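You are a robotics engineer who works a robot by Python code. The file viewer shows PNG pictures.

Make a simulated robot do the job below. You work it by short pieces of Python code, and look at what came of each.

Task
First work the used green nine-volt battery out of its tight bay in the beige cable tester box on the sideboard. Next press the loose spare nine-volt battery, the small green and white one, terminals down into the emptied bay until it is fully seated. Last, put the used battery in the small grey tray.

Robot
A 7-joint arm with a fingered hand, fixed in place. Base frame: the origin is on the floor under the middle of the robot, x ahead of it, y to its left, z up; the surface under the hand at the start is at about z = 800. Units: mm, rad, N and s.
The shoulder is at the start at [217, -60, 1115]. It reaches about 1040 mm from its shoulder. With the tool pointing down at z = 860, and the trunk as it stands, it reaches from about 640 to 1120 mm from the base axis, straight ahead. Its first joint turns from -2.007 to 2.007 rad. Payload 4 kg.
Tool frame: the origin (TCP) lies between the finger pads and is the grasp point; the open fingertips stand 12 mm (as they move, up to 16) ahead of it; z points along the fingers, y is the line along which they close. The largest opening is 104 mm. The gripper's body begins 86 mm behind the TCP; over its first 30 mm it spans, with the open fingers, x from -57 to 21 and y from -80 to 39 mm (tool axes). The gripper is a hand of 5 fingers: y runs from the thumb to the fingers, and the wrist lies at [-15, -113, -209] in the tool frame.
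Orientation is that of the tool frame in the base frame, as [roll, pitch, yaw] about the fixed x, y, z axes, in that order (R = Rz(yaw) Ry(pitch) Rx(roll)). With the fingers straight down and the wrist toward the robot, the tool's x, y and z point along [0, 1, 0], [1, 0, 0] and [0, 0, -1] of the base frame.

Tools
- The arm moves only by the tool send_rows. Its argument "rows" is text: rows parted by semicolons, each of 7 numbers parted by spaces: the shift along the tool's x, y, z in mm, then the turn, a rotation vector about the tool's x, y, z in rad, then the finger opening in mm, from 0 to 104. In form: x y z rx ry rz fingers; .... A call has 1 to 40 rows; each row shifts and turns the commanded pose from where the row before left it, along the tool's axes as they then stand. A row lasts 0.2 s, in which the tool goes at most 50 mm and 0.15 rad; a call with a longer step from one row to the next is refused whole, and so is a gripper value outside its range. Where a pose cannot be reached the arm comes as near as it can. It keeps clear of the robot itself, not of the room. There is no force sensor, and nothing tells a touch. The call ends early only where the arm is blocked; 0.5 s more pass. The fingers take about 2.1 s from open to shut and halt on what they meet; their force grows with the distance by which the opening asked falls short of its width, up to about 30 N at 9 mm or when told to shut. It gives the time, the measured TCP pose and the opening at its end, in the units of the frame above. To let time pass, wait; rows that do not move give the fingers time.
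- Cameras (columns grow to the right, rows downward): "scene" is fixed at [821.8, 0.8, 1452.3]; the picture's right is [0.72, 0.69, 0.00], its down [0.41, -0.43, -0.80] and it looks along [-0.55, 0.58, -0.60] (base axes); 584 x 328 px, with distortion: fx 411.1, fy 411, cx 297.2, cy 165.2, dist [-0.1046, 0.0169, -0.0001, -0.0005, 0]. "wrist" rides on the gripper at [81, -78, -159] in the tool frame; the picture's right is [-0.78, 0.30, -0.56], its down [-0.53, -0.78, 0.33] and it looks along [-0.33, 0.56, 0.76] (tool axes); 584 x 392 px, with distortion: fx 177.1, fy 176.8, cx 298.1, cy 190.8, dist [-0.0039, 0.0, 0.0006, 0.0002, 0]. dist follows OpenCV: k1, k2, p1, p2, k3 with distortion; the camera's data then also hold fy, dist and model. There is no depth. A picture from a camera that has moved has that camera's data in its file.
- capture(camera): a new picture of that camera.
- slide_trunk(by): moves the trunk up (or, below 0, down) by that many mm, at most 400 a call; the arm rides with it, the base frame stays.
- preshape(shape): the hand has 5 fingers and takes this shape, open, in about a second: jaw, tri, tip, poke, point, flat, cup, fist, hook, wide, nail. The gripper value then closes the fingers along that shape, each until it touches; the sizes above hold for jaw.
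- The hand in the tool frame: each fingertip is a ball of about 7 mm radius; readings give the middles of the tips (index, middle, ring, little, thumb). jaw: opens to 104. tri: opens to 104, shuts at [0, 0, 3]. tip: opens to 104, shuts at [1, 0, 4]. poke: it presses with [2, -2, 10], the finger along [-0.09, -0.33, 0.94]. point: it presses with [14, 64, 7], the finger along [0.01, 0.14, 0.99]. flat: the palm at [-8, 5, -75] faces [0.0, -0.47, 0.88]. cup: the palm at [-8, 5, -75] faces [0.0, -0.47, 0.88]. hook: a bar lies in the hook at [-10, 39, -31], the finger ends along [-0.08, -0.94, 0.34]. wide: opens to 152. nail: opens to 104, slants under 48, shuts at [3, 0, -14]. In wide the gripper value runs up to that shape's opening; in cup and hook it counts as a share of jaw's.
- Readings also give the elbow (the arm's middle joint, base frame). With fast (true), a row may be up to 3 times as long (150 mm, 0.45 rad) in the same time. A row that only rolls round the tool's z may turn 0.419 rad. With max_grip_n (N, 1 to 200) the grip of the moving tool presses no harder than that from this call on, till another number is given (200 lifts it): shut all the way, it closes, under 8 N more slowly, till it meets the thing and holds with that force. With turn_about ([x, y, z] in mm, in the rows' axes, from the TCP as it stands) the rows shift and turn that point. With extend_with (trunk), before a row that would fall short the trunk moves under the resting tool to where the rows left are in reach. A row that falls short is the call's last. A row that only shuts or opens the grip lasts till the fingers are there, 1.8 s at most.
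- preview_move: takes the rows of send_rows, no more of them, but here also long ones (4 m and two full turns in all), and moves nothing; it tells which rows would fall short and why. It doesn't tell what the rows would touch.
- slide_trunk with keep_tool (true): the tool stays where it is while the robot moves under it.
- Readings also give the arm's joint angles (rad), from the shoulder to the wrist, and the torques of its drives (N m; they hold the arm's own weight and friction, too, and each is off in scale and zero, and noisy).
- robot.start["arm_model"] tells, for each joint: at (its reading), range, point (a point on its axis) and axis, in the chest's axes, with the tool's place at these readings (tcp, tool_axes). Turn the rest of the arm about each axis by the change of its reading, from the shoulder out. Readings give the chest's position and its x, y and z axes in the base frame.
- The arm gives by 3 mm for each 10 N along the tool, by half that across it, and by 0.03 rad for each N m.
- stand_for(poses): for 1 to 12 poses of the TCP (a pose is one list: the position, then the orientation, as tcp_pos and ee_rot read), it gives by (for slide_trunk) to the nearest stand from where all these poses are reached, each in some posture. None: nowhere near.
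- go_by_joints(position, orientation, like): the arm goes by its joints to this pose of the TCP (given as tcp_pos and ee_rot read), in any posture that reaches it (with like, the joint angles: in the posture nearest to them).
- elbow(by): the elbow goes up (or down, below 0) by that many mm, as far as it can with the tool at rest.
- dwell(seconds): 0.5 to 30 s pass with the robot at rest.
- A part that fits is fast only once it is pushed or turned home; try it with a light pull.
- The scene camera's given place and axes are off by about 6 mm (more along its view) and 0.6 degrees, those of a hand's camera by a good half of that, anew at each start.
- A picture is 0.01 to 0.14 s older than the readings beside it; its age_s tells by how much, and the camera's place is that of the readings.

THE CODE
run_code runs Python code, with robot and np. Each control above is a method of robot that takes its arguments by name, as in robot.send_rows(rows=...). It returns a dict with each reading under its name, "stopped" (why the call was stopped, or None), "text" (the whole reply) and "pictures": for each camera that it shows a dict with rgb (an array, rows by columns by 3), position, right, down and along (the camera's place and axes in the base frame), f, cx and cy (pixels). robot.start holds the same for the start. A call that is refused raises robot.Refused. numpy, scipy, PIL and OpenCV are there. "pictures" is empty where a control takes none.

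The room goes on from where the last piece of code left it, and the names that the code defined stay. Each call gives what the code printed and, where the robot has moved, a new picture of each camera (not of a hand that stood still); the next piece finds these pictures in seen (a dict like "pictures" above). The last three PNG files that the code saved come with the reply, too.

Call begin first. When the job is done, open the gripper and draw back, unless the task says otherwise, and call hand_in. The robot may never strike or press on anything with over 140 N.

Request:
begin()

```text
The code runs in /workdir/runs/start0.
t: 0.0
tcp_pos: [393.7, 451.8, 1128.0]
ee_rot: [3.141, -0.002, 1.571]
gripper_width: 103.8
shape: jaw
fingertips: [[6.2, 58.1, 3.2], [-10.6, 58.3, 3.7], [-27.9, 58.9, -0.5], [-43.2, 56.8, -19.1], [0.5, -58.8, 2.0]]
joint angles: [-0.979, 0.344, 0.581, 1.845, -0.925, 1.182, 1.983]
joint torques: [-0.7, -12.91, 0.67, -7.02, -0.76, 0.34, -0.06]
elbow: [295.8, 94.1, 1502.3]
trunk travel left (down, up): [-650.0, 260.0]
chest position: [216.4, 1.7, 1113.8]
chest axes: [[1.0, -0.0002, -0.0006], [0.0002, 1.0, -0.0005], [0.0006, 0.0005, 1.0]]
at 0 s; pictures: scene, wrist
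```

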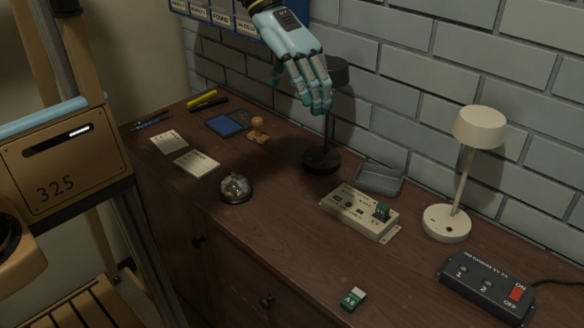

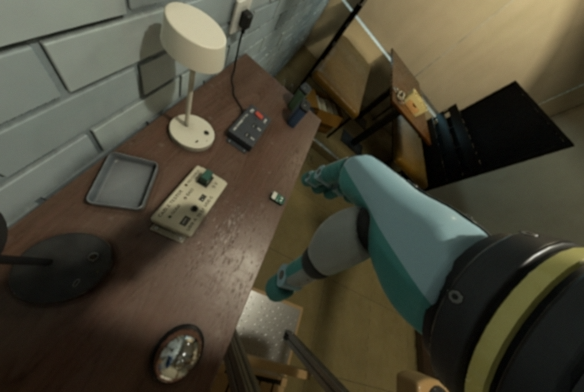

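```python
import cv2, json
from PIL import Image
s=robot.start
for k,v in s.items():
    if k not in('pictures',): print(k, v)
for c,p in s['pictures'].items():
    print(c,{k:v for k,v in p.items() if k!='rgb'})
def up(img,box,sc,name):
    x0,y0,x1,y1=box
    im=cv2.resize(img[y0:y1,x0:x1],None,fx=sc,fy=sc,interpolation=cv2.INTER_CUBIC)
    Image.fromarray(im).save(name)
up(s['pictures']['scene']['rgb'],(290,140,480,325),6,'a.png')
up(s['pictures']['wrist']['rgb'],(70,100,320,270),5,'b.png')
```

```text
stopped None
text t: 0.0
tcp_pos: [393.7, 451.8, 1128.0]
ee_rot: [3.141, -0.002, 1.571]
gripper_width: 103.8
shape: jaw
fingertips: [[6.2, 58.1, 3.2], [-10.6, 58.3, 3.7], [-27.9, 58.9, -0.5], [-43.2, 56.8, -19.1], [0.5, -58.8, 2.0]]
joint angles: [-0.979, 0.344, 0.581, 1.845, -0.925, 1.182, 1.983]
joint torques: [-0.7, -12.91, 0.67, -7.02, -0.76, 0.34, -0.06]
elbow: [295.8, 94.1, 1502.3]
trunk travel left (down, up): [-650.0, 260.0]
chest position: [216.4, 1.7, 1113.8]
chest axes: [[1.0, -0.0002, -0.0006], [0.0002, 1.0, -0.0005], [0.0006, 0.0005, 1.0]]
t 0.0
tcp_pos [393.7, 451.8, 1128.0]
ee_rot [3.141, -0.002, 1.571]
gripper_width 103.8
shape jaw
fingertips [[6.2, 58.1, 3.2], [-10.6, 58.3, 3.7], [-27.9, 58.9, -0.5], [-43.2, 56.8, -19.1], [0.5, -58.8, 2.0]]
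joint angles [-0.979, 0.344, 0.581, 1.845, -0.925, 1.182, 1.983]
joint torques [-0.7, -12.91, 0.67, -7.02, -0.76, 0.34, -0.06]
elbow [295.8, 94.1, 1502.3]
trunk travel left (down, up) [-650.0, 260.0]
chest position [216.4, 1.7, 1113.8]
chest axes [[1.0, -0.0002, -0.0006], [0.0002, 1.0, -0.0005], [0.0006, 0.0005, 1.0]]
arm_model {'at': [-0.9793, 0.34418, 0.58102, 1.84429, -0.92502, 1.18141, 1.98269], 'range': [[-1.95477, 1.95477], [-0.31416, 2.70526], [-2.56563, 2.56563], [0.03491, 2.56563], [-2.86234, 2.86234], [-2.00713, 2.00713], [-3.00197, 3.00197]], 'point': [[-0.6, -60.6, -99.5], [-0.7, -60.6, 0.5], [23.2, -25.0, 120.2], [78.2, 96.4, 388.4], [77.2, 219.6, 358.5], [60.1, 436.5, 224.1], [102.3, 436.5, 168.2]], 'axis': [[0.0006, 0.0005, -1.0], [-0.8301, 0.5577, -0.0002], [0.1876, 0.2796, 0.9416], [-0.9821, 0.0371, 0.1847], [-0.0668, 0.8482, -0.5255], [-0.7317, -0.3997, -0.5521], [0.6022, 0.0003, -0.7983]], 'slides': [False, False, False, False, False, False, False], 'tcp': [173.7, 451.5, 15.0], 'tool_axes': [[0.0004, 1.0, 0.0007], [1.0, -0.0004, 0.0005], [0.0005, 0.0007, -1.0]]}
scene {'position': array([8.2180e+02, 8.0000e-01, 1.4523e+03]), 'right': array([0.722 , 0.6919, 0.    ]), 'down': array([ 0.414 , -0.432 , -0.8012]), 'along': array([-0.5544,  0.5785, -0.5983]), 'f': 411.1, 'cx': 297.2, 'cy': 165.2, 'fy': 411.0, 'dist': array([-1.046e-01,  1.690e-02, -1.000e-04, -5.000e-04,  0.000e+00]), 'model': 'radial', 'age_s': 0.015}
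wrist {'position': array([ 314.2,  533.5, 1286.6]), 'right': array([ 0.2961, -0.7764,  0.5564]), 'down': array([-0.7777, -0.5342, -0.3316]), 'along': array([ 0.5546, -0.3345, -0.7619]), 'f': 177.1, 'cx': 298.1, 'cy': 190.8, 'fy': 176.8, 'dist': array([-0.0039,  0.    ,  0.0006,  0.0002,  0.    ]), 'model': 'radial', 'age_s': 0.049}
at 0 s; pictures: a.png, b.png
```

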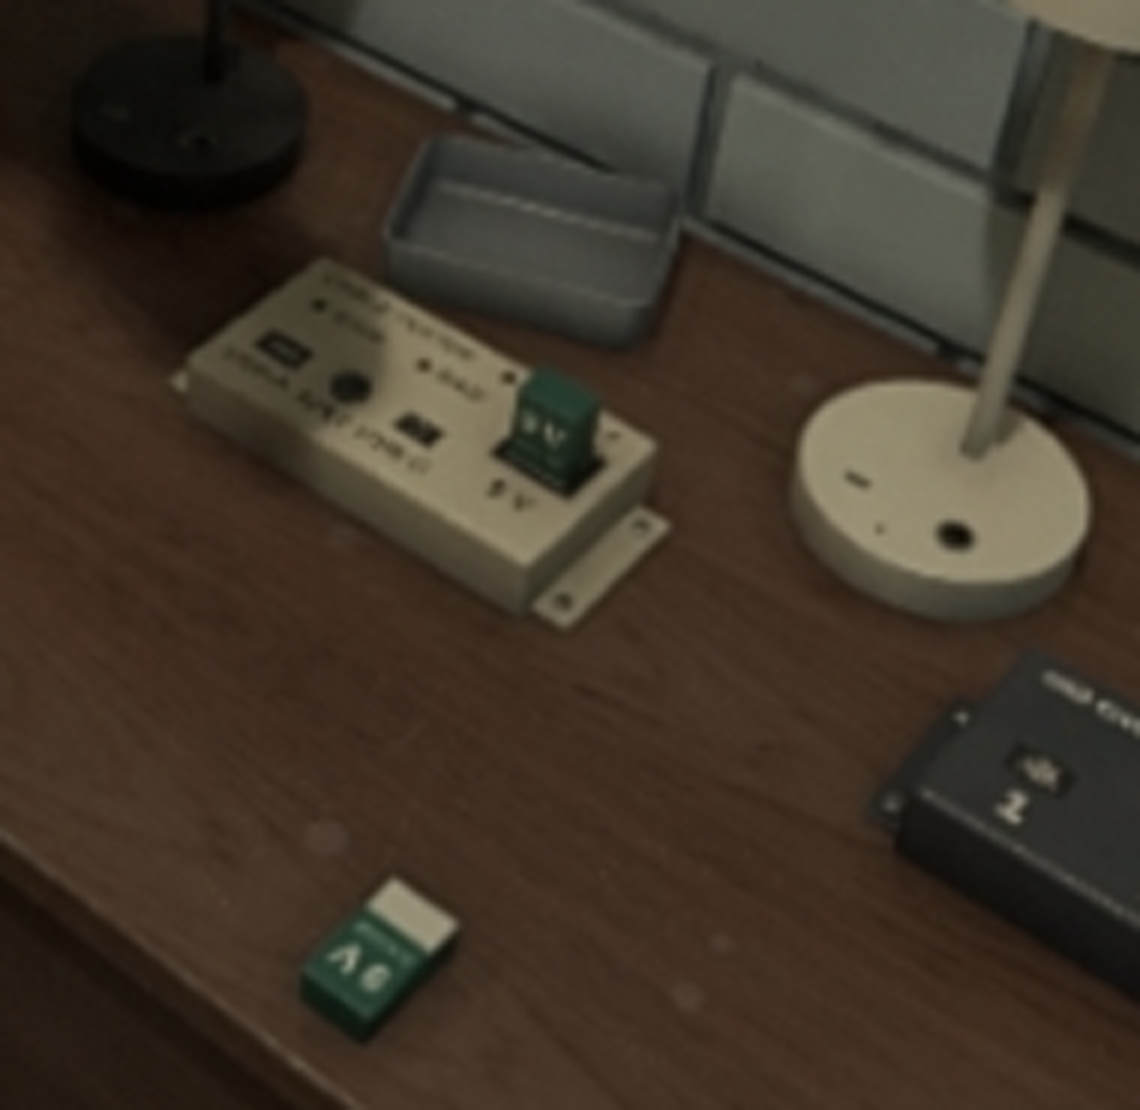

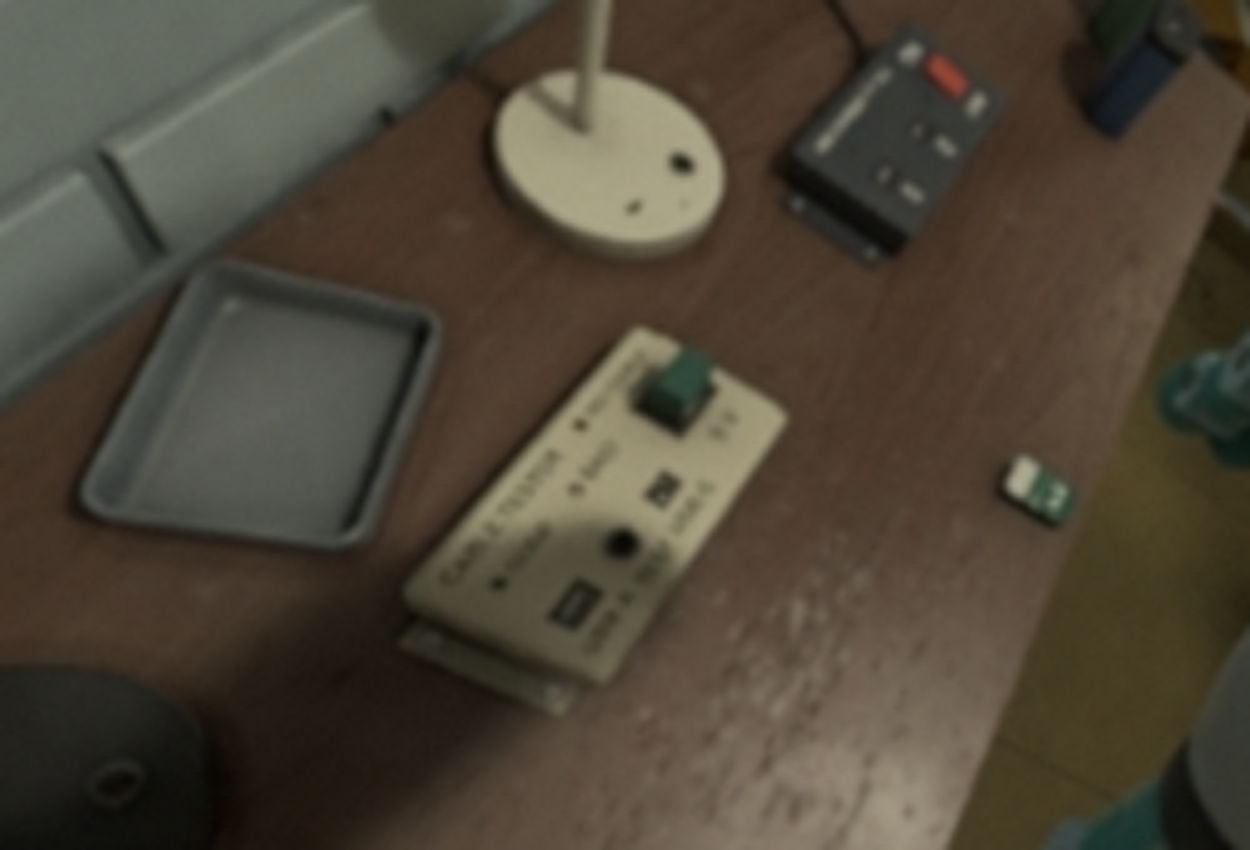

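```python
from scipy.spatial.transform import Rotation as Rot
np.set_printoptions(precision=3,suppress=True,linewidth=150)
def KD(p):
    K=np.array([[p['f'],0,p['cx']],[0,p.get('fy',p['f']),p['cy']],[0,0,1.]]); return K,np.array(p['dist'],float)
def CR(p): return np.array([p['right'],p['down'],p['along']],float)
def ray(p,uv):
    K,D=KD(p)
    n=cv2.undistortPointsIter(np.array([[uv]],float),K,D,None,None,(3,100,1e-9))[0,0]
    d=CR(p).T@np.array([n[0],n[1],1.]); return np.array(p['position'],float),d/np.linalg.norm(d)
def onz(p,uv,z):
    o,d=ray(p,uv); return o+d*(z-o[2])/d[2]
def proj(p,X):
    K,D=KD(p); X=np.atleast_2d(np.array(X,float))
    Xc=(X-p['position'])@CR(p).T
    return cv2.projectPoints(Xc,np.zeros(3),np.zeros(3),K,D)[0][:,0]
def tri(obs):
    A=np.zeros((3,3));b=np.zeros(3);rs=[]
    for p,uv in obs:
        o,d=ray(p,uv);M=np.eye(3)-np.outer(d,d);A+=M;b+=M@o;rs.append((o,M))
    X=np.linalg.solve(A,b); return X,[round(float(np.linalg.norm(M@(X-o))),1) for o,M in rs]
S0=s['pictures']['scene'];W0=s['pictures']['wrist']
def a(u,v): return (290+(u+.5)/6-.5,140+(v+.5)/6-.5)
def b(u,v): return (70+(u+.5)/5-.5,100+(v+.5)/5-.5)
for n,pa,pb in [('box FR top',(527,565),(789,415)),('box BR top',(657,443),(640,325)),('box BL',(325,258),(403,597)),('box FL',(188,362),(603,683)),
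  ('batt top',(560,388),(688,368)),('spare',(385,950),(1040,485)),('lampbtn',(955,535),(682,162)),('tray FR',(640,312),(437,322)),('tray FL',(385,235),(358,545)),('tray BL',(432,138),(82,503)),('tray BR',(680,180),(210,263)),('blk btn',(197,140),(118,783))]:
    print(n,*tri([(S0,a(*pa)),(W0,b(*pb))]))
```

```text
box FR top [533.985 535.328 839.545] [2.2, 2.2]
box BR top [533.859 616.242 840.424] [2.6, 2.6]
box BL [379.907 616.119 840.396] [3.0, 3.0]
box FL [380.974 535.393 839.011] [1.6, 1.6]
batt top [510.243 582.6   875.044] [1.7, 1.7]
spare [588.641 389.445 823.95 ] [1.3, 1.3]
lampbtn [634.252 655.273 833.476] [2.8, 2.8]
tray FR [486.507 679.11  835.643] [2.7, 2.7]
tray FL [390.049 640.125 843.303] [3.7, 3.7]
tray BL [363.439 711.183 840.156] [1.4, 1.4]
tray BR [459.037 745.44  847.579] [4.5, 4.5]
blk btn [292.238 642.787 839.539] [1.5, 1.5]
at 0 s; pictures: none, as the robot has not moved
```

```python
print('white shade top',tri([(S0,(482,113)),(W0,(195,20))]))
print('white stem base',tri([(S0,a(975,450)),(W0,b(583,130))]))
bs=onz(S0,a(213,80),838);print('black stem base',bs)
for z in (1000,1040,1080): print(z,onz(S0,(335,63),z))
print('box foot',tri([(S0,a(568,628)),(W0,b(790,440))]))
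for z in (800,808,815):
    print(z,'edge',onz(S0,a(0,835),z),onz(S0,a(350,1108),z),onz(W0,b(1060,560),z),onz(W0,b(950,840),z),'foot',onz(S0,a(522,612),z))
def Rof(r): return Rot.from_euler('xyz',r['ee_rot']).as_matrix()
def Rax(y,z):
    z=np.array(z,float);z/=np.linalg.norm(z);y=np.array(y,float);y-=z*(y@z);y/=np.linalg.norm(y);return np.array([np.cross(y,z),y,z]).T
def eul(R): return [float(v) for v in Rot.from_matrix(R).as_euler('xyz')]
class St: pass
C=St();C.p=np.array(s['tcp_pos']);C.R=Rof(s);C.g=104.;C.r=s
def mkrows(wps,step=30,rstep=0.12,p=None,R=None,g=None):
    p=C.p.copy() if p is None else np.array(p,float);R=C.R.copy() if R is None else R;g=C.g if g is None else g
    rows=[]
    for w in wps:
        P,Q,G=w[:3]
        P=p if P is None else np.array(P,float);Q=R if Q is None else Q;G=g if G is None else G
        rv=Rot.from_matrix(R.T@Q).as_rotvec()
        n=max(1,int(np.ceil(np.linalg.norm(P-p)/step-1e-9)),int(np.ceil(np.linalg.norm(rv)/rstep-1e-9)),w[3] if len(w)>3 else 1)
        dp=(P-p)/n;dR=Rot.from_rotvec(rv/n).as_matrix()
        for i in range(n):
            d=R.T@dp
            rows.append('%.3f %.3f %.3f %.5f %.5f %.5f %.2f'%(*d,*(rv/n),G))
            R=R@dR
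        p=P.copy();R=Q;g=G
    return rows,p,R,g
def rep(r):
    e=np.array(r['tcp_pos'])-C.p;er=Rot.from_matrix(Rof(r)@C.R.T).as_rotvec()
    print('t',r['t'],'pos',r['tcp_pos'],'err',e.round(1),'rerr',er.round(3),'w',r['gripper_width'],'stop',r['stopped'])
def mv(wps,step=30,rstep=0.12,quiet=False,**kw):
    rows,p,R,g=mkrows(wps,step,rstep)
    for i in range(0,len(rows),40):
        r=robot.send_rows(rows=';'.join(rows[i:i+40]),**kw)
        if r['stopped']: print(r['text']);break
    C.p,C.R,C.g,C.r=p,R,g,r
    if not quiet: rep(r)
    if r['stopped']:
        sync(r); raise RuntimeError('stopped')
    return r
def sync(r): C.p=np.array(r['tcp_pos']);C.R=Rof(r);C.r=r
def pv(wps,**kw):
    rows,p,R,g=mkrows(wps,step=500,rstep=0.8,**kw)
    print(robot.preview_move(rows=';'.join(rows))['text'])
RD=Rax([0,1,0],[0,0,-1])
pv([((500,450,1050),RD,104),((510,583,950),None,None),((510,583,860),None,None)])
```

```text
white shade top (array([ 617.205,  704.831, 1084.988]), [2.2, 2.2])
white stem base (array([618.13 , 699.967, 831.98 ]), [4.3, 4.3])
black stem base [267.999 683.595 838.   ]
1000 [ 149.242  854.963 1000.   ]
1040 [ 208.721  779.423 1040.   ]
1080 [ 268.2    703.884 1080.   ]
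box foot (array([543.285, 534.627, 812.058]), [12.7, 12.7])
800 edge [462.449 354.38  800.   ] [607.262 354.294 800.   ] [562.725 348.046 800.   ] [386.363 345.075 800.   ] foot [528.659 551.892 800.   ]
808 edge [466.856 350.043 808.   ] [609.893 349.958 808.   ] [558.639 351.095 808.   ] [385.177 348.173 808.   ] foot [532.254 545.134 808.   ]
815 edge [470.713 346.249 815.   ] [612.195 346.165 815.   ] [555.064 353.763 815.   ] [384.139 350.883 815.   ] foot [535.4  539.22 815.  ]
every row is in reach
fingertips at the last pose, as now bent (base frame): [[502.0, 641.0, 858.0], [519.0, 642.0, 857.0], [536.0, 642.0, 861.0], [551.0, 640.0, 880.0], [508.0, 524.0, 859.0]]
at 0 s; pictures: scene, wrist
```

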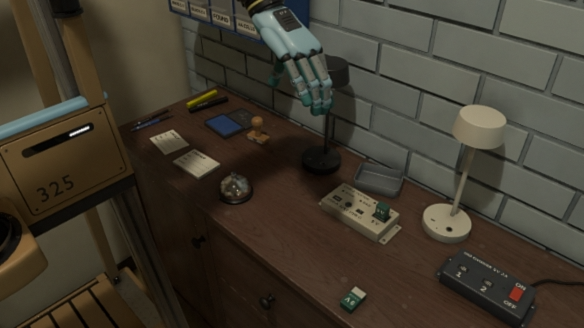

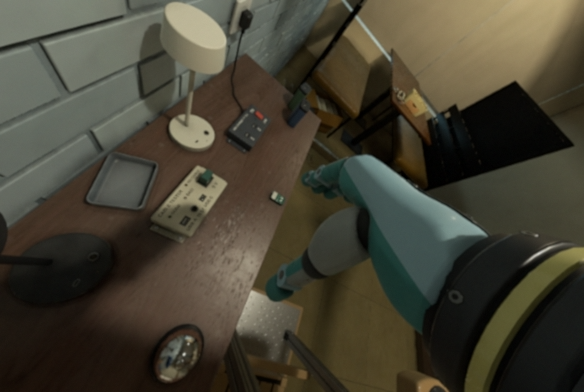

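```python
LOG=[]
def cap(c='wrist',tag=''):
    r=robot.capture(camera=c);p=r['pictures'][c]
    p['tcp']=np.array(r.get('tcp_pos',C.r['tcp_pos']));p['Rt']=Rof(r if 'ee_rot' in r else C.r);p['tag']=tag;p['cam']=c
    LOG.append(p);return p
def zoom(p,X,half=40,sc=10,name='a.png',marks=None,gain=1.4,grid=True,uv=None,ret=False):
    u,v=proj(p,X)[0] if uv is None else uv
    hx,hy=(half,half) if np.isscalar(half) else half
    x0=int(round(u))-hx;y0=int(round(v))-hy
    img=cv2.copyMakeBorder(p['rgb'],300,300,300,300,cv2.BORDER_CONSTANT)
    im=img[y0+300:y0+300+2*hy,x0+300:x0+300+2*hx]
    im=cv2.resize(np.clip(im.astype(np.float32)*gain,0,255),None,fx=sc,fy=sc,interpolation=cv2.INTER_CUBIC).clip(0,255).astype(np.uint8)
    if grid:
        for x in range((x0//10+1)*10,x0+2*hx,10):
            px=int((x-x0+.5)*sc);cv2.line(im,(px,0),(px,8),(255,255,0),1);cv2.putText(im,str(x),(px-12,20),0,.4,(255,255,0),1)
        for y in range((y0//10+1)*10,y0+2*hy,10):
            py=int((y-y0+.5)*sc);cv2.line(im,(0,py),(8,py),(255,255,0),1);cv2.putText(im,str(y),(10,py+4),0,.4,(255,255,0),1)
    if marks is not None:
        for seg in marks:
            q=(proj(p,seg)-[x0,y0]+.5)*sc-.5
            if len(q)==1: cv2.circle(im,tuple(int(round(t)) for t in q[0]),3,(255,0,0),1)
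            else: cv2.polylines(im,[np.round(q*16).astype(np.int32)],False,(255,0,0),1,cv2.LINE_AA,4)
    if name: Image.fromarray(im).save(name)
    if ret: return im
    print(name,'origin',x0,y0,'scale',sc)
r=mv([((500,450,1050),RD,104),((500,520,960),None,None)])
print(r['text'])
w1=cap();zoom(w1,(490,580,850),60,8)
print(robot.capture(camera='wrist').keys())
```

```text
t 4.8 pos [498.8, 519.4, 961.4] err [-1.2 -0.6  1.4] rerr [-0.009  0.001  0.001] w 103.8 stop None
t: 4.8
tcp_pos: [498.8, 519.4, 961.4]
ee_rot: [-3.133, -0.001, -3.141]
gripper_width: 103.8
shape: jaw
fingertips: [[6.2, 58.1, 3.2], [-10.6, 58.3, 3.7], [-27.9, 58.9, -0.5], [-43.2, 56.8, -19.1], [0.5, -58.8, 2.0]]
joint angles: [-0.368, 0.848, 0.916, 1.817, -1.059, 0.291, 0.293]
joint torques: [-0.45, -17.92, 5.47, -5.12, -0.03, -0.75, 0.01]
elbow: [515.2, 88.9, 1377.1]
joints allow a turn about the tool's z of: [0.873, -2.967]
trunk travel left (down, up): [-650.0, 260.0]
chest position: [216.6, 1.7, 1113.8]
chest axes: [[1.0, 0.0001, -0.0009], [-0.0001, 1.0, -0.0005], [0.0009, 0.0005, 1.0]]
a.png origin 208 142 scale 8
dict_keys(['stopped', 'text', 'taken', 'pictures'])
at 5 s; pictures: scene, wrist, a.png
```

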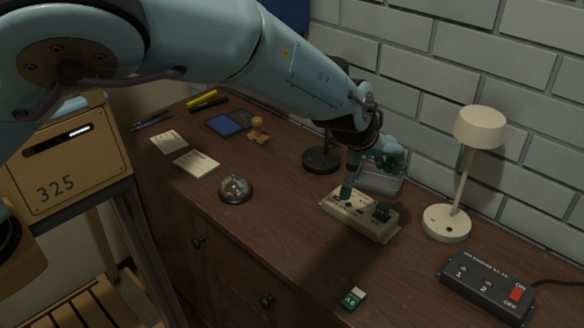

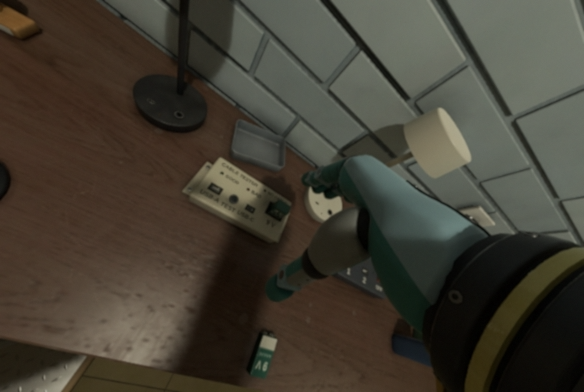

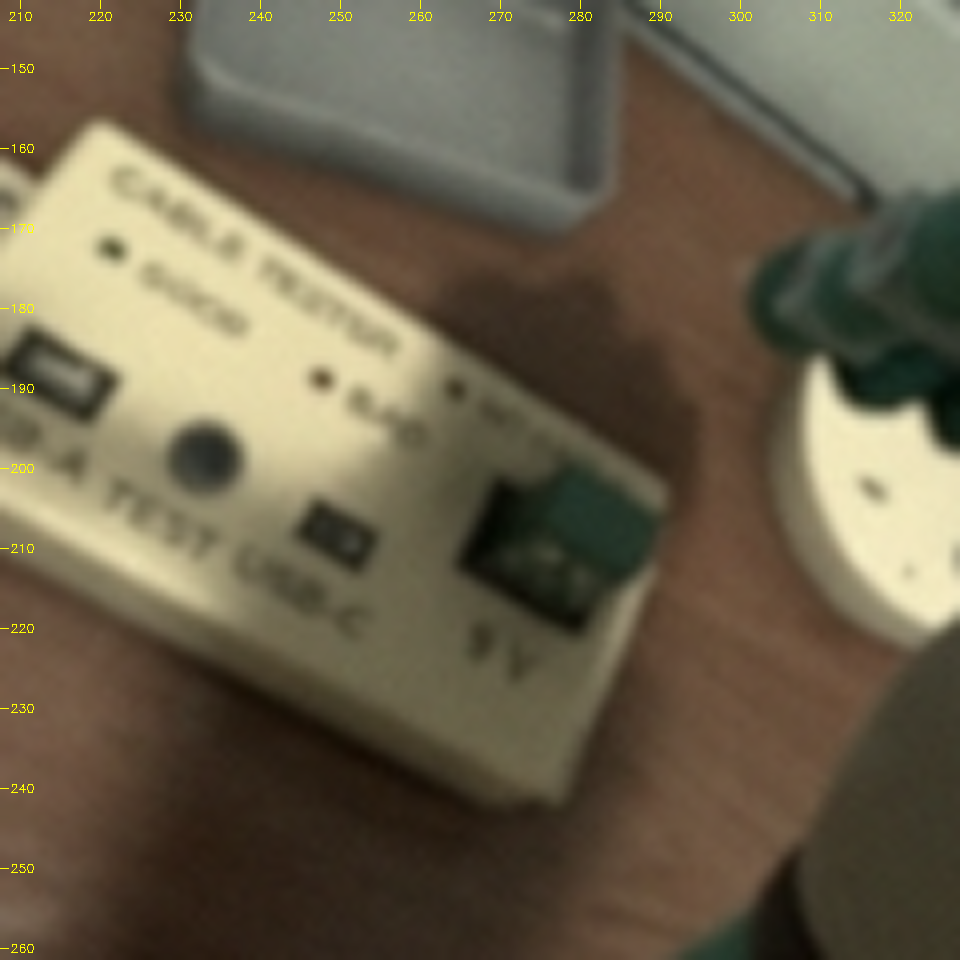

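```python
print(robot.capture(camera='wrist')['text'])
def Ryaw(deg):
    t=np.radians(deg); return Rax([np.cos(t),np.sin(t),0],[0,0,-1])   # deg = direction of tool y
r=mv([((530,560,915),RD,60)]);w2=cap()
r=mv([((560,520,915),Ryaw(135),60)]);w3=cap()
r=mv([((500,500,915),Ryaw(180),60)]);w4=cap();print(r['text'])
def sheet(ps,X,half,sc,name,cols=3,marks=None,gain=1.4):
    ims=[zoom(p,X,half,sc,None,marks=marks,gain=gain,ret=True) for p in ps]
    while len(ims)%cols: ims.append(np.zeros_like(ims[0]))
    Image.fromarray(np.vstack([np.hstack(ims[i:i+cols]) for i in range(0,len(ims),cols)])).save(name)
sheet([w2,w3,w4],(480,580,845),(70,70),4,'a.png')
```

```text
taken
t 6.0 pos [528.2, 559.7, 914.2] err [-1.8 -0.3 -0.8] rerr [-0.009  0.003  0.001] w 62.0 stop None
t 7.9 pos [557.4, 520.4, 915.8] err [-2.6  0.4  0.8] rerr [ 0.004  0.001 -0.001] w 59.5 stop None
t 9.7 pos [498.0, 499.2, 916.4] err [-2.  -0.8  1.4] rerr [-0.003  0.008  0.003] w 59.5 stop None
t: 9.7
tcp_pos: [498.0, 499.2, 916.4]
ee_rot: [3.134, -0.003, -1.568]
gripper_width: 59.5
shape: jaw
fingertips: [[5.6, 36.3, 3.8], [-10.9, 37.4, 4.3], [-26.4, 38.5, -0.5], [-42.1, 40.7, -11.6], [-0.1, -38.3, 2.3]]
joint angles: [-0.393, 1.463, 1.456, 1.246, -0.775, 1.48, -1.574]
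joint torques: [-1.36, -21.38, 7.16, -0.74, 0.79, 0.08, -0.09]
elbow: [589.0, 137.9, 1147.4]
joints allow a turn about the tool's z of: [1.571, -1.571]
trunk travel left (down, up): [-650.0, 260.0]
chest position: [218.7, 0.7, 1106.6]
chest axes: [[1.0, -0.0001, -0.001], [0.0001, 1.0, -0.0007], [0.001, 0.0007, 1.0]]
at 10 s; pictures: scene, wrist, a.png
```

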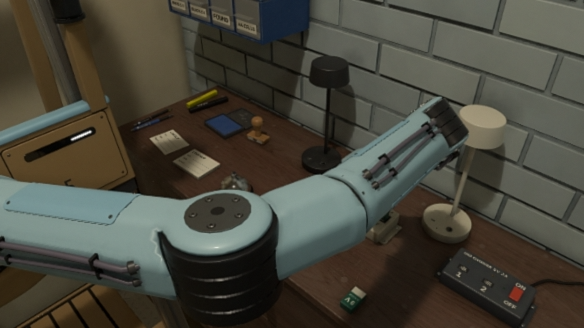

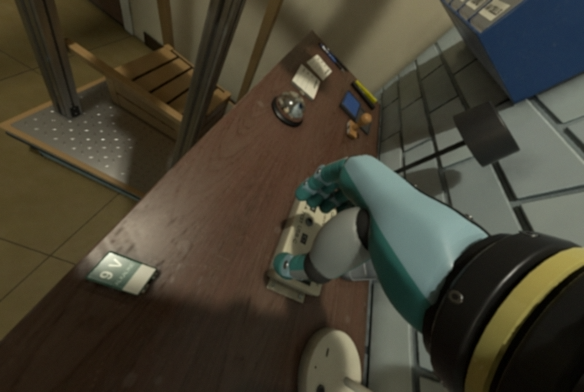

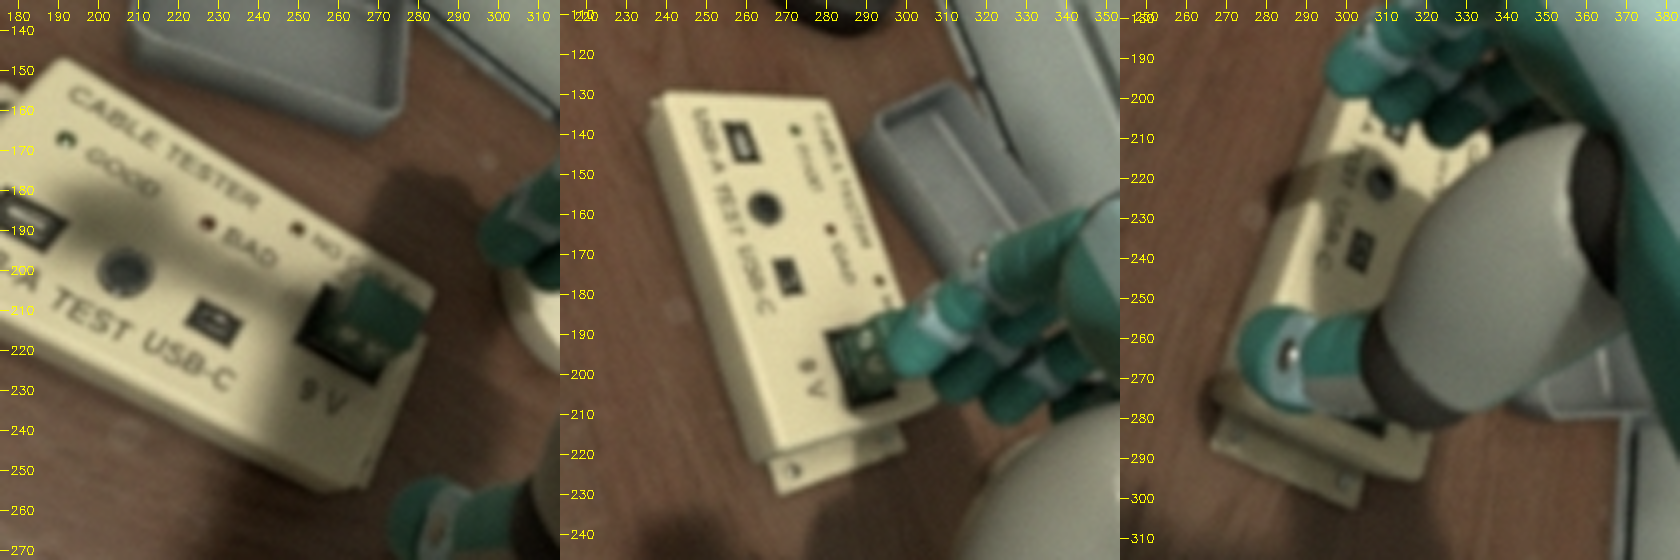

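```python
r=mv([((520,545,930),Ryaw(180),60)]);w5=cap()
r=mv([((540,480,915),Ryaw(135),60)]);w6=cap()
r=mv([((560,440,900),RD,60)]);w7=cap()
r=mv([((560,440,900),Ryaw(45),60)]);w8=cap()
r=mv([((560,450,890),Ryaw(0),60)]);w9=cap();print(r['text'])
sheet([w4,w5,w6,w7,w8,w9],(589,392,820),(45,45),6,'a.png')
sheet([w5,w6,w7,w8,w9],(480,580,845),(70,70),4,'b.png')
```

```text
t 10.7 pos [516.8, 543.7, 931.0] err [-3.2 -1.3  1. ] rerr [-0.006  0.008 -0.   ] w 59.5 stop None
t 12.5 pos [537.6, 480.2, 914.5] err [-2.4  0.2 -0.5] rerr [-0.009  0.005  0.001] w 59.5 stop None
t 14.5 pos [557.9, 440.5, 901.5] err [-2.1  0.5  1.5] rerr [ 0.001  0.001 -0.003] w 59.5 stop None
t 16.3 pos [557.2, 441.5, 902.2] err [-2.8  1.5  2.2] rerr [ 0.002  0.007 -0.003] w 59.5 stop None
t 19.4 pos [557.3, 450.7, 892.9] err [-2.7  0.7  2.9] rerr [-0.002  0.003 -0.003] w 59.5 stop None
t: 19.4
tcp_pos: [557.3, 450.7, 892.9]
ee_rot: [-3.139, 0.002, 1.568]
gripper_width: 59.5
shape: jaw
fingertips: [[5.6, 36.3, 3.8], [-10.9, 37.4, 4.3], [-26.4, 38.5, -0.5], [-42.1, 40.7, -11.6], [-0.1, -38.3, 2.3]]
joint angles: [-1.169, 0.733, -0.035, 1.857, 1.955, -0.607, -0.967]
joint torques: [-0.75, -18.36, -1.23, -5.1, -0.33, -0.49, -0.11]
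elbow: [341.3, 228.6, 1400.1]
joints allow a turn about the tool's z of: [4.887, -4.712]
trunk travel left (down, up): [-650.0, 260.0]
chest position: [217.8, 0.6, 1112.9]
chest axes: [[1.0, 0.0, -0.0007], [0.0, 1.0, -0.0007], [0.0007, 0.0007, 1.0]]
at 19 s; pictures: scene, wrist, a.png, b.png
```

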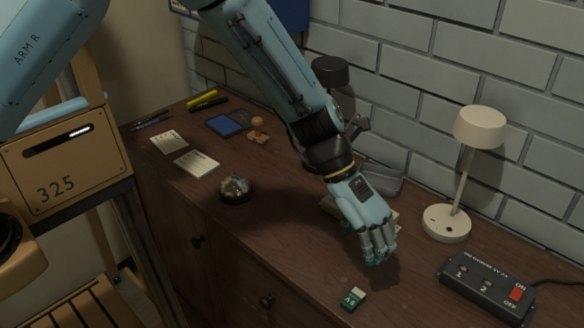

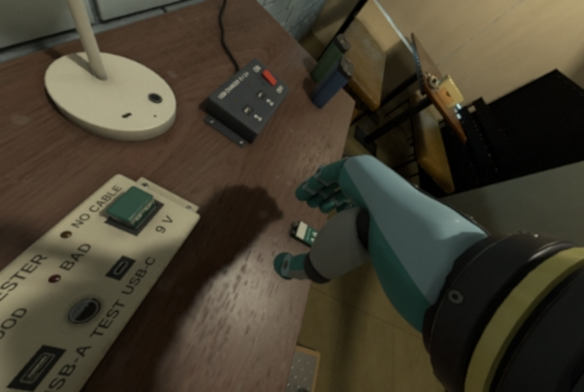

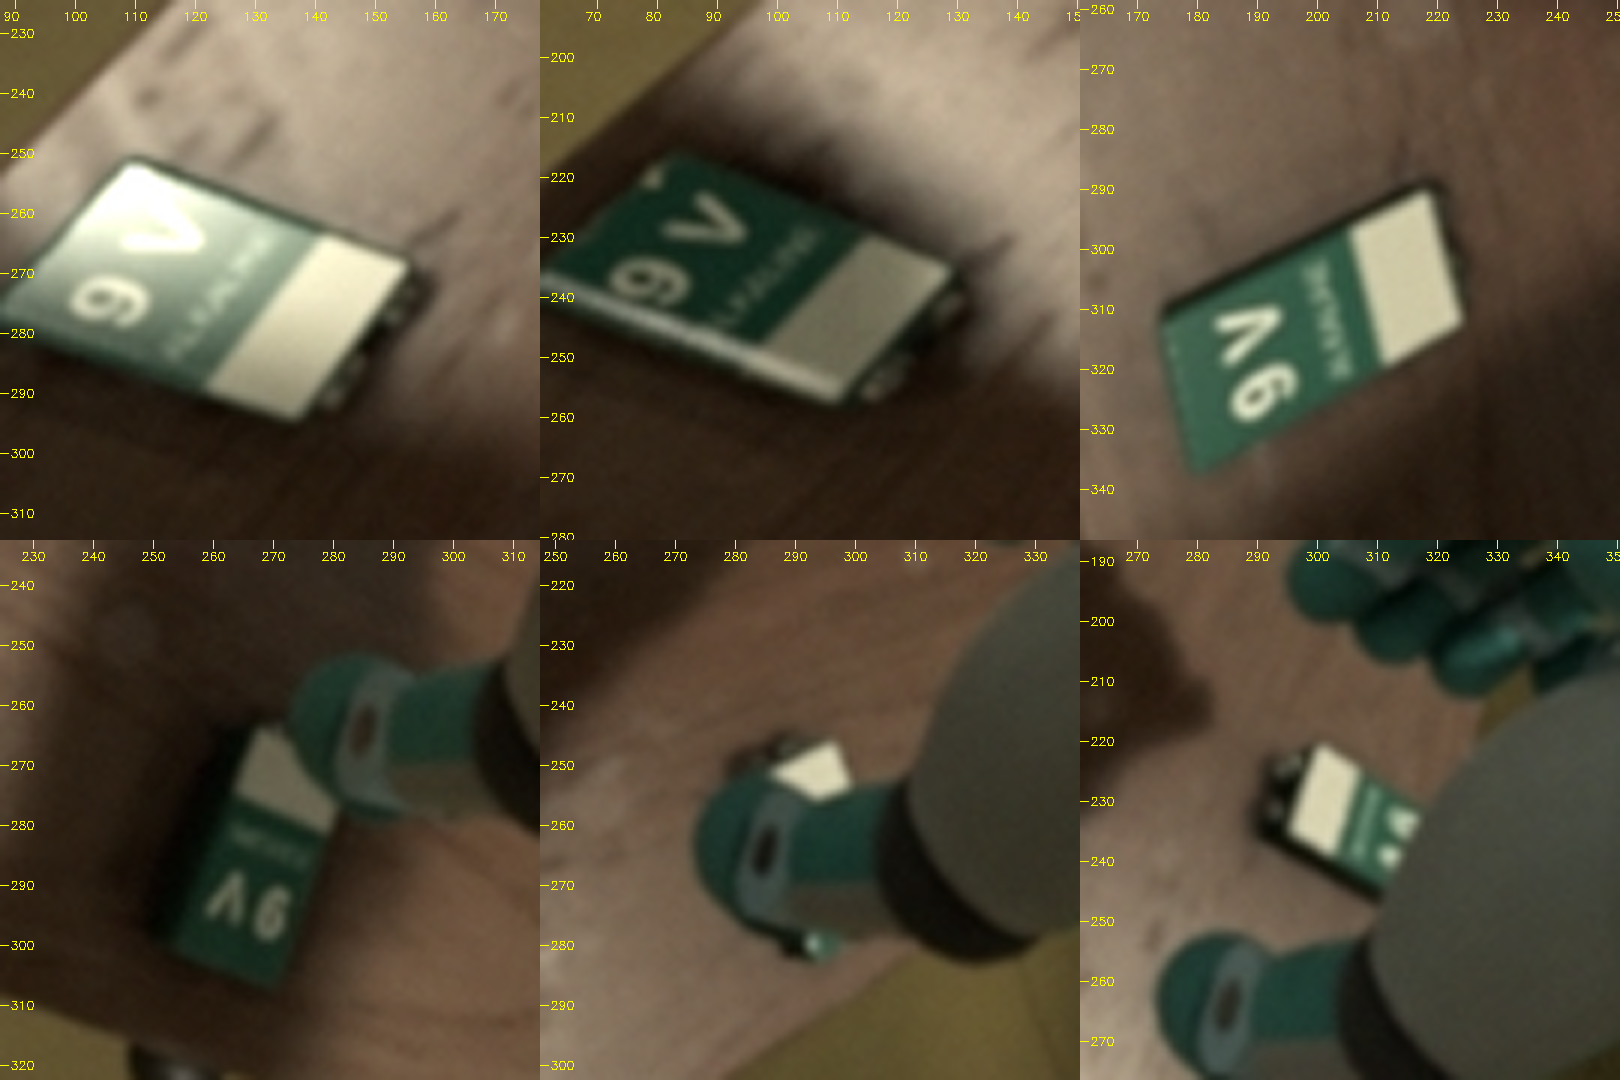

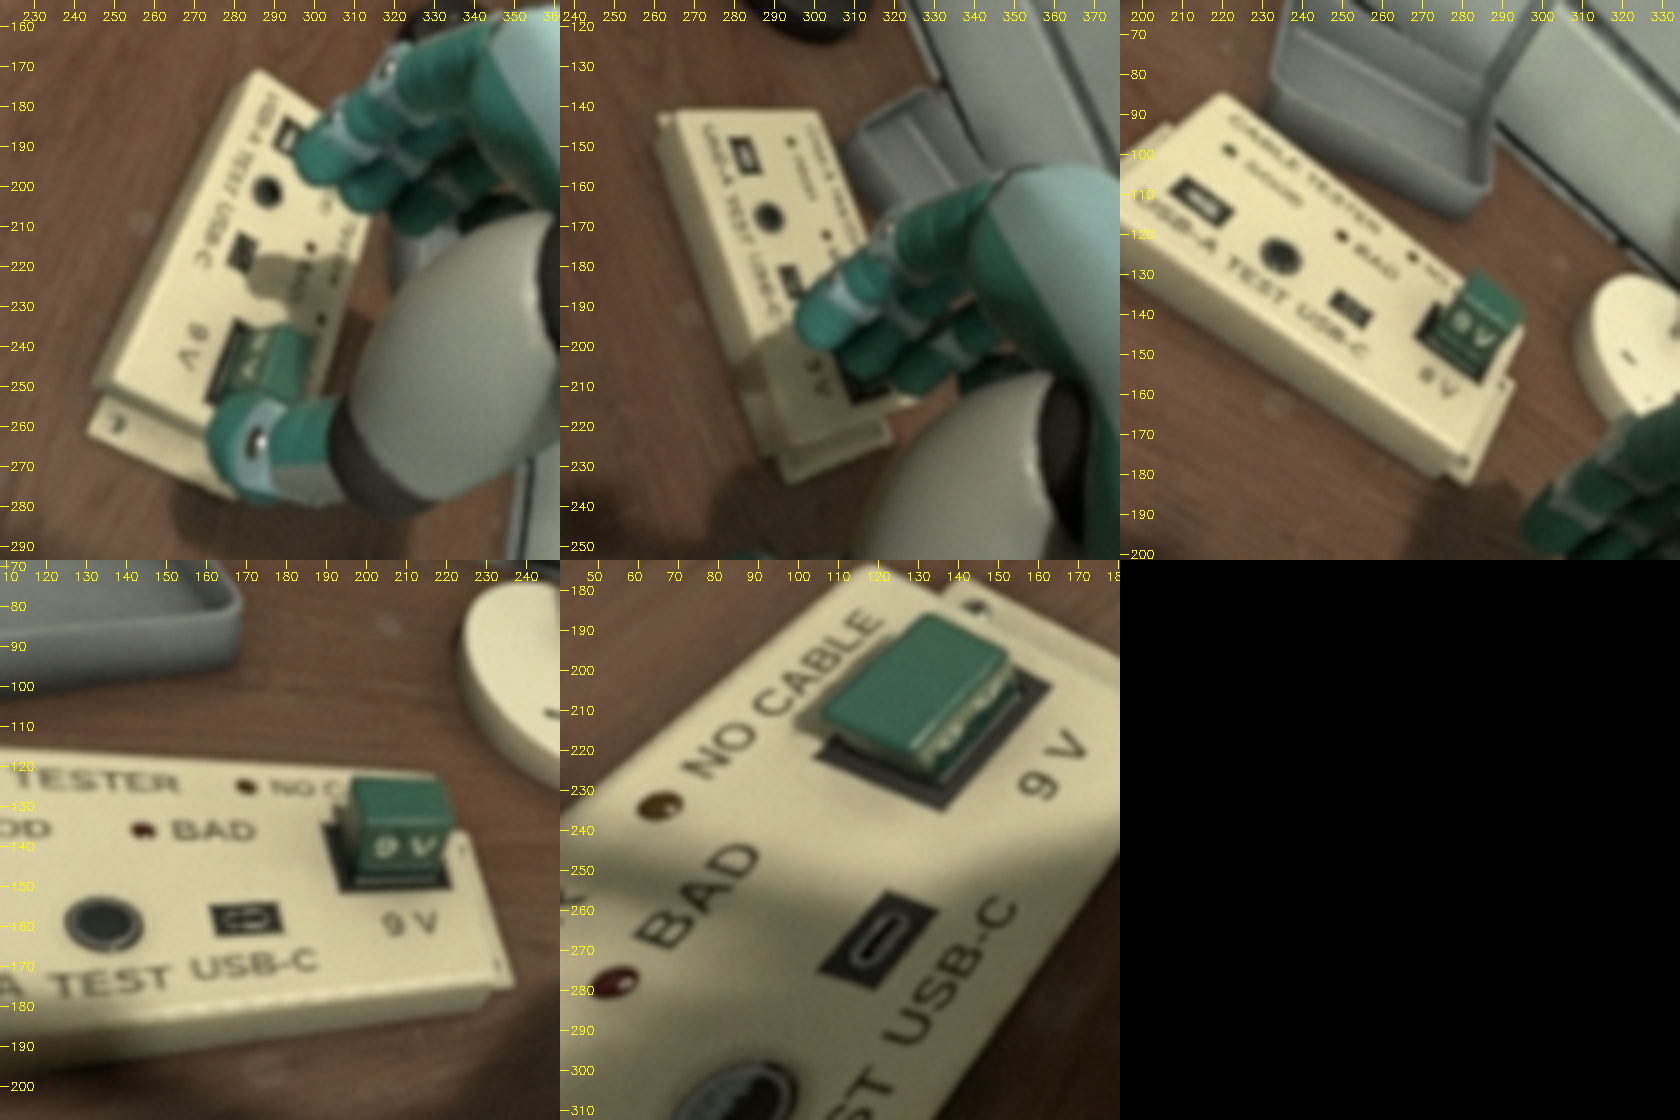

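```python
def rect(p,x0,x1,y0,y1,z,res=4):
    xs=x0+(np.arange(int((x1-x0)*res)))/res;ys=y1-(np.arange(int((y1-y0)*res)))/res
    X,Y=np.meshgrid(xs,ys);P=np.stack([X.ravel(),Y.ravel(),np.full(X.size,z)],1)
    uv=fproj(p,P).astype(np.float32).reshape(X.shape+(2,))
    return cv2.remap(p['rgb'],uv[...,0],uv[...,1],cv2.INTER_CUBIC)
def fproj(p,X):
    Xc=(np.atleast_2d(X)-p['position'])@CR(p).T
    x=Xc[:,0]/Xc[:,2];y=Xc[:,1]/Xc[:,2];k1,k2,p1,p2,k3=p['dist'];r2=x*x+y*y;f=1+k1*r2+k2*r2*r2+k3*r2**3
    return np.stack([p['f']*(x*f+2*p1*x*y+p2*(r2+2*x*x))+p['cx'],p['fy']*(y*f+p1*(r2+2*y*y)+2*p2*x*y)+p['cy']],1)
Ws=[W0,w1,w2,w3,w4,w5,w6,w7,w8,w9]
def grid(ims,cols,name,gain=1.3):
    ims=list(ims)
    while len(ims)%cols: ims.append(np.zeros_like(ims[0]))
    im=np.vstack([np.hstack(ims[i:i+cols]) for i in range(0,len(ims),cols)])
    Image.fromarray(np.clip(im*float(gain),0,255).astype(np.uint8)).save(name)
grid([rect(p,365,550,525,630,840,3) for p in Ws+[S0]],3,'a.png')
```

```text
at 19 s; pictures: a.png
```

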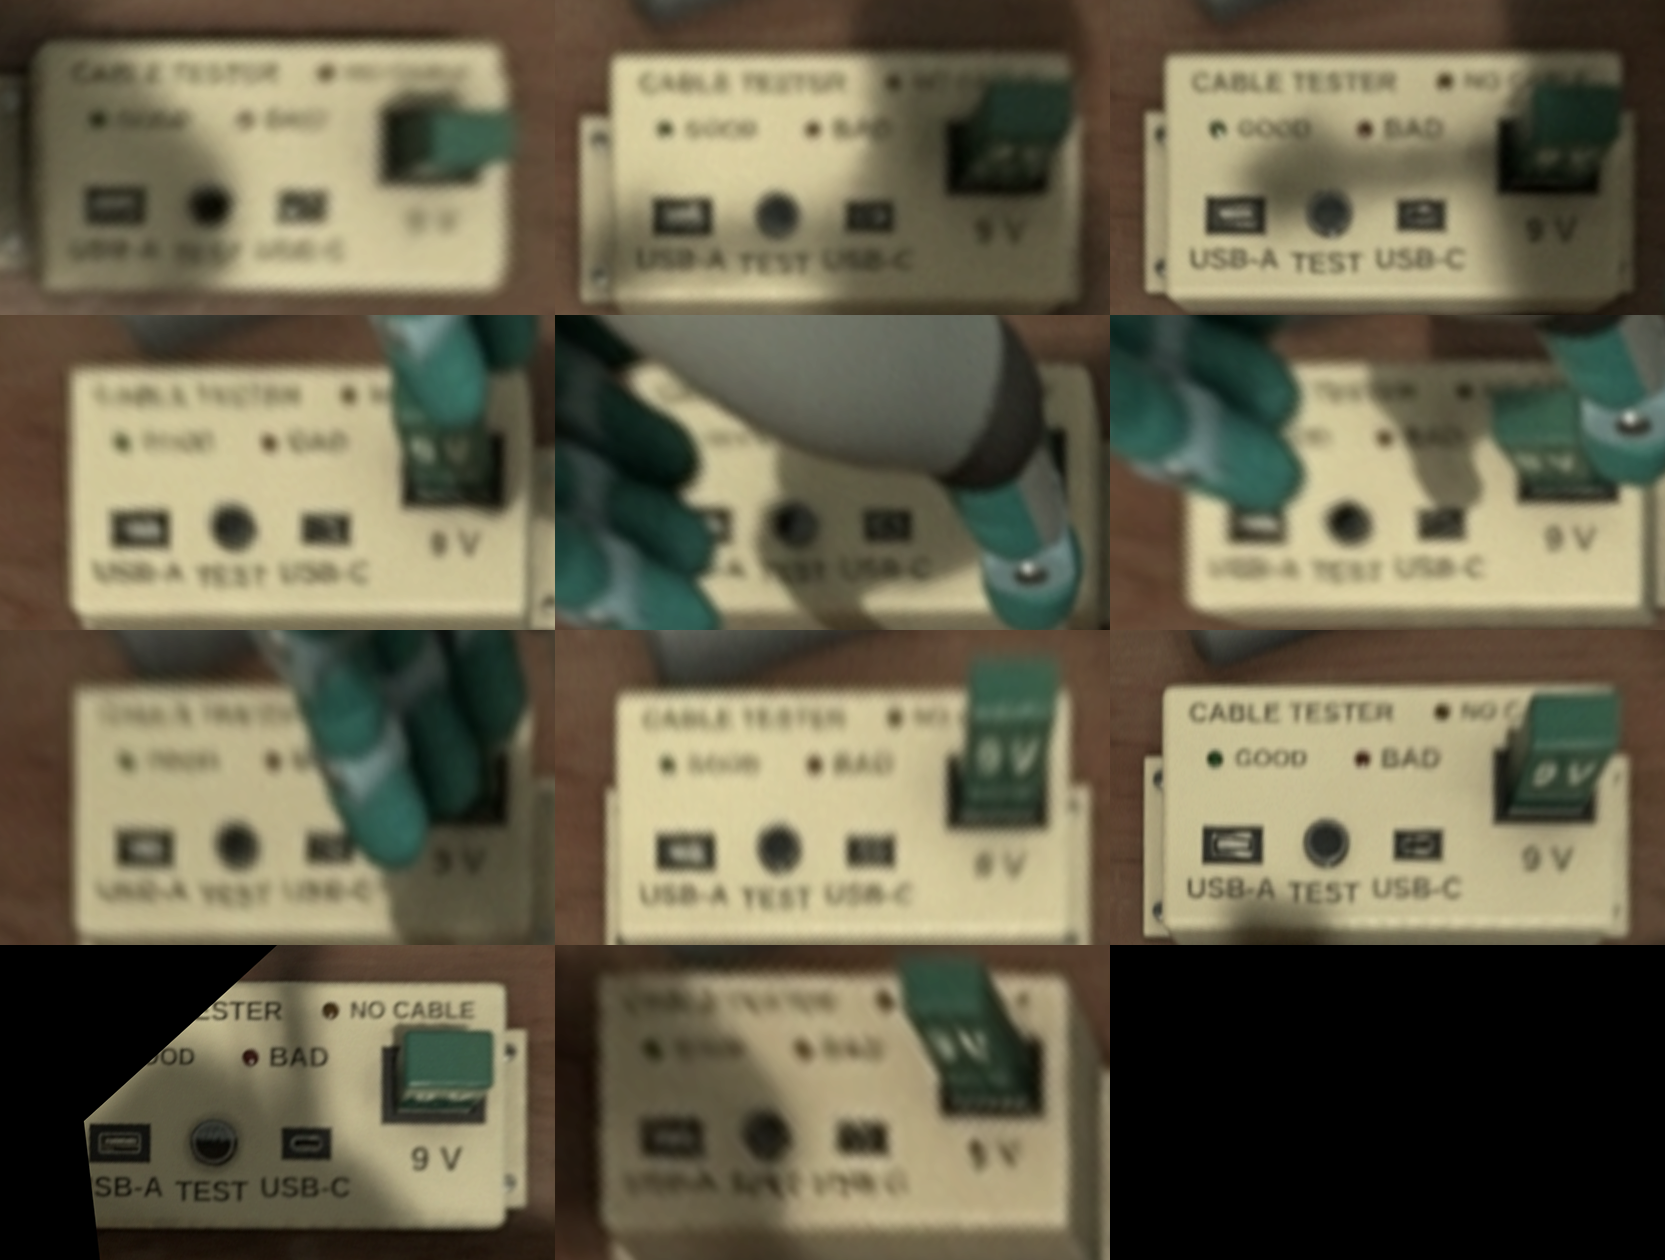

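```python
from scipy.optimize import least_squares
def gr(im,sig=1.0,res=4):
    g=np.log(im.astype(np.float32).mean(2)+8)
    return cv2.GaussianBlur(g,(0,0),sig*res*0.5)-cv2.GaussianBlur(g,(0,0),4*res)
def match(pref,p,c,hw,z,sr=9,res=4,sig=1.0):
    m=8
    T=gr(rect(pref,c[0]-hw[0]-m,c[0]+hw[0]+m,c[1]-hw[1]-m,c[1]+hw[1]+m,z,res),sig)[m*res:-m*res,m*res:-m*res]
    I=gr(rect(p,c[0]-hw[0]-sr-m,c[0]+hw[0]+sr+m,c[1]-hw[1]-sr-m,c[1]+hw[1]+sr+m,z,res),sig)[m*res:-m*res,m*res:-m*res]
    M=cv2.matchTemplate(I,T,cv2.TM_CCOEFF_NORMED);j,i=np.unravel_index(M.argmax(),M.shape)
    if not(0<i<M.shape[1]-1 and 0<j<M.shape[0]-1): return None,0
    dx=(M[j,i-1]-M[j,i+1])/(2*(M[j,i-1]-2*M[j,i]+M[j,i+1]));dy=(M[j-1,i]-M[j+1,i])/(2*(M[j-1,i]-2*M[j,i]+M[j+1,i]))
    X=np.array([c[0]+(i+dx)/res-sr,c[1]-(j+dy)/res+sr,z]);return X,float(M[j,i])
def w8xy(u,v): return (round(365+(u-1110)/3),round(630-(v-630)/3))
F={'cable':(w8xy(1226,713),(15,6)),'tester':(w8xy(1333,713),(21,6)),'good':(w8xy(1270,758),(14,6)),'bad':(w8xy(1410,758),(12,6)),'ua':(w8xy(1230,888),(17,6)),'test':(w8xy(1323,892),(14,6)),'uc':(w8xy(1417,888),(17,6)),'9v':(w8xy(1547,859),(11,7)),'ucs':(w8xy(1418,845),(11,8))}
OBS=[]
for n,(c,hw) in F.items():
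    out=[]
    for k,p in enumerate(Ws):
        X,sc=match(w8,p,c,hw,840,sig=1.6)
        if sc>0.78: OBS.append((n,k,fproj(p,X)[0],sc));out.append('%d:(%.1f,%.1f) %.2f'%(k,X[0]-c[0],X[1]-c[1],sc))
    print(n,c,*out)
grid([rect(p,555,625,350,430,826,5) for p in Ws+[S0]],4,'a.png')
```

```text
cable (404, 602) 0:(-2.4,3.1) 0.93 1:(1.8,-0.2) 0.97 2:(0.9,0.1) 0.99 3:(5.9,0.5) 0.93 6:(7.6,-1.1) 0.91 7:(2.7,-2.4) 0.96 8:(0.0,0.0) 1.00
tester (439, 602) 0:(-2.3,3.0) 0.93 1:(2.0,-0.2) 0.94 2:(0.9,0.2) 0.98 3:(5.8,0.3) 0.92 7:(2.5,-2.4) 0.95 8:(-0.0,0.0) 1.00
good (418, 587) 0:(-2.5,2.6) 0.90 1:(1.7,-0.4) 0.95 2:(1.1,-0.2) 0.92 3:(5.6,0.4) 0.90 6:(7.4,-0.9) 0.90 7:(2.5,-2.1) 0.94 8:(-0.0,-0.0) 1.00
bad (465, 587) 0:(-1.9,3.1) 0.91 1:(2.2,0.0) 0.87 2:(1.0,0.1) 0.97 3:(5.9,0.5) 0.93 5:(8.1,2.2) 0.82 7:(2.5,-1.9) 0.96 8:(-0.0,-0.0) 1.00 9:(-0.6,5.5) 0.86
ua (405, 544) 0:(-2.1,3.0) 0.92 1:(1.7,-0.2) 0.94 2:(1.0,-0.1) 0.98 3:(6.2,0.4) 0.93 5:(8.0,1.7) 0.91 6:(7.5,-1.0) 0.91 7:(2.7,-2.1) 0.95 8:(-0.0,0.0) 1.00
test (436, 543) 0:(-2.4,2.8) 0.80 1:(1.8,-0.0) 0.91 2:(1.0,-0.0) 0.98 3:(5.9,0.3) 0.90 5:(7.7,1.8) 0.89 6:(7.2,-1.1) 0.88 7:(2.5,-2.1) 0.94 8:(-0.0,0.0) 1.00 9:(-0.8,5.5) 0.95
uc (467, 544) 0:(-1.9,2.6) 0.92 1:(2.2,-0.5) 0.96 2:(1.1,-0.2) 0.98 3:(5.9,0.1) 0.94 4:(8.2,1.4) 0.93 5:(7.8,1.8) 0.96 6:(6.9,-1.0) 0.84 7:(2.6,-2.1) 0.96 8:(0.0,0.0) 1.00 9:(-0.6,5.4) 0.95
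9v (511, 554) 0:(-1.8,2.3) 0.92 1:(2.5,-0.5) 0.98 2:(1.1,-0.2) 0.98 3:(5.7,0.0) 0.97 5:(7.5,1.8) 0.99 6:(7.1,-0.7) 0.97 7:(2.3,-2.1) 0.97 8:(-0.0,0.0) 1.00 9:(-0.3,5.2) 0.98
ucs (468, 558) 0:(-2.1,2.8) 0.86 1:(2.4,-0.5) 0.93 2:(1.0,-0.1) 0.97 3:(6.1,0.2) 0.94 4:(8.2,1.5) 0.94 5:(7.6,1.9) 0.86 6:(7.5,-1.1) 0.82 7:(2.6,-2.1) 0.96 8:(-0.0,-0.0) 1.00 9:(-0.6,5.5) 0.91
at 19 s; pictures: a.png
```

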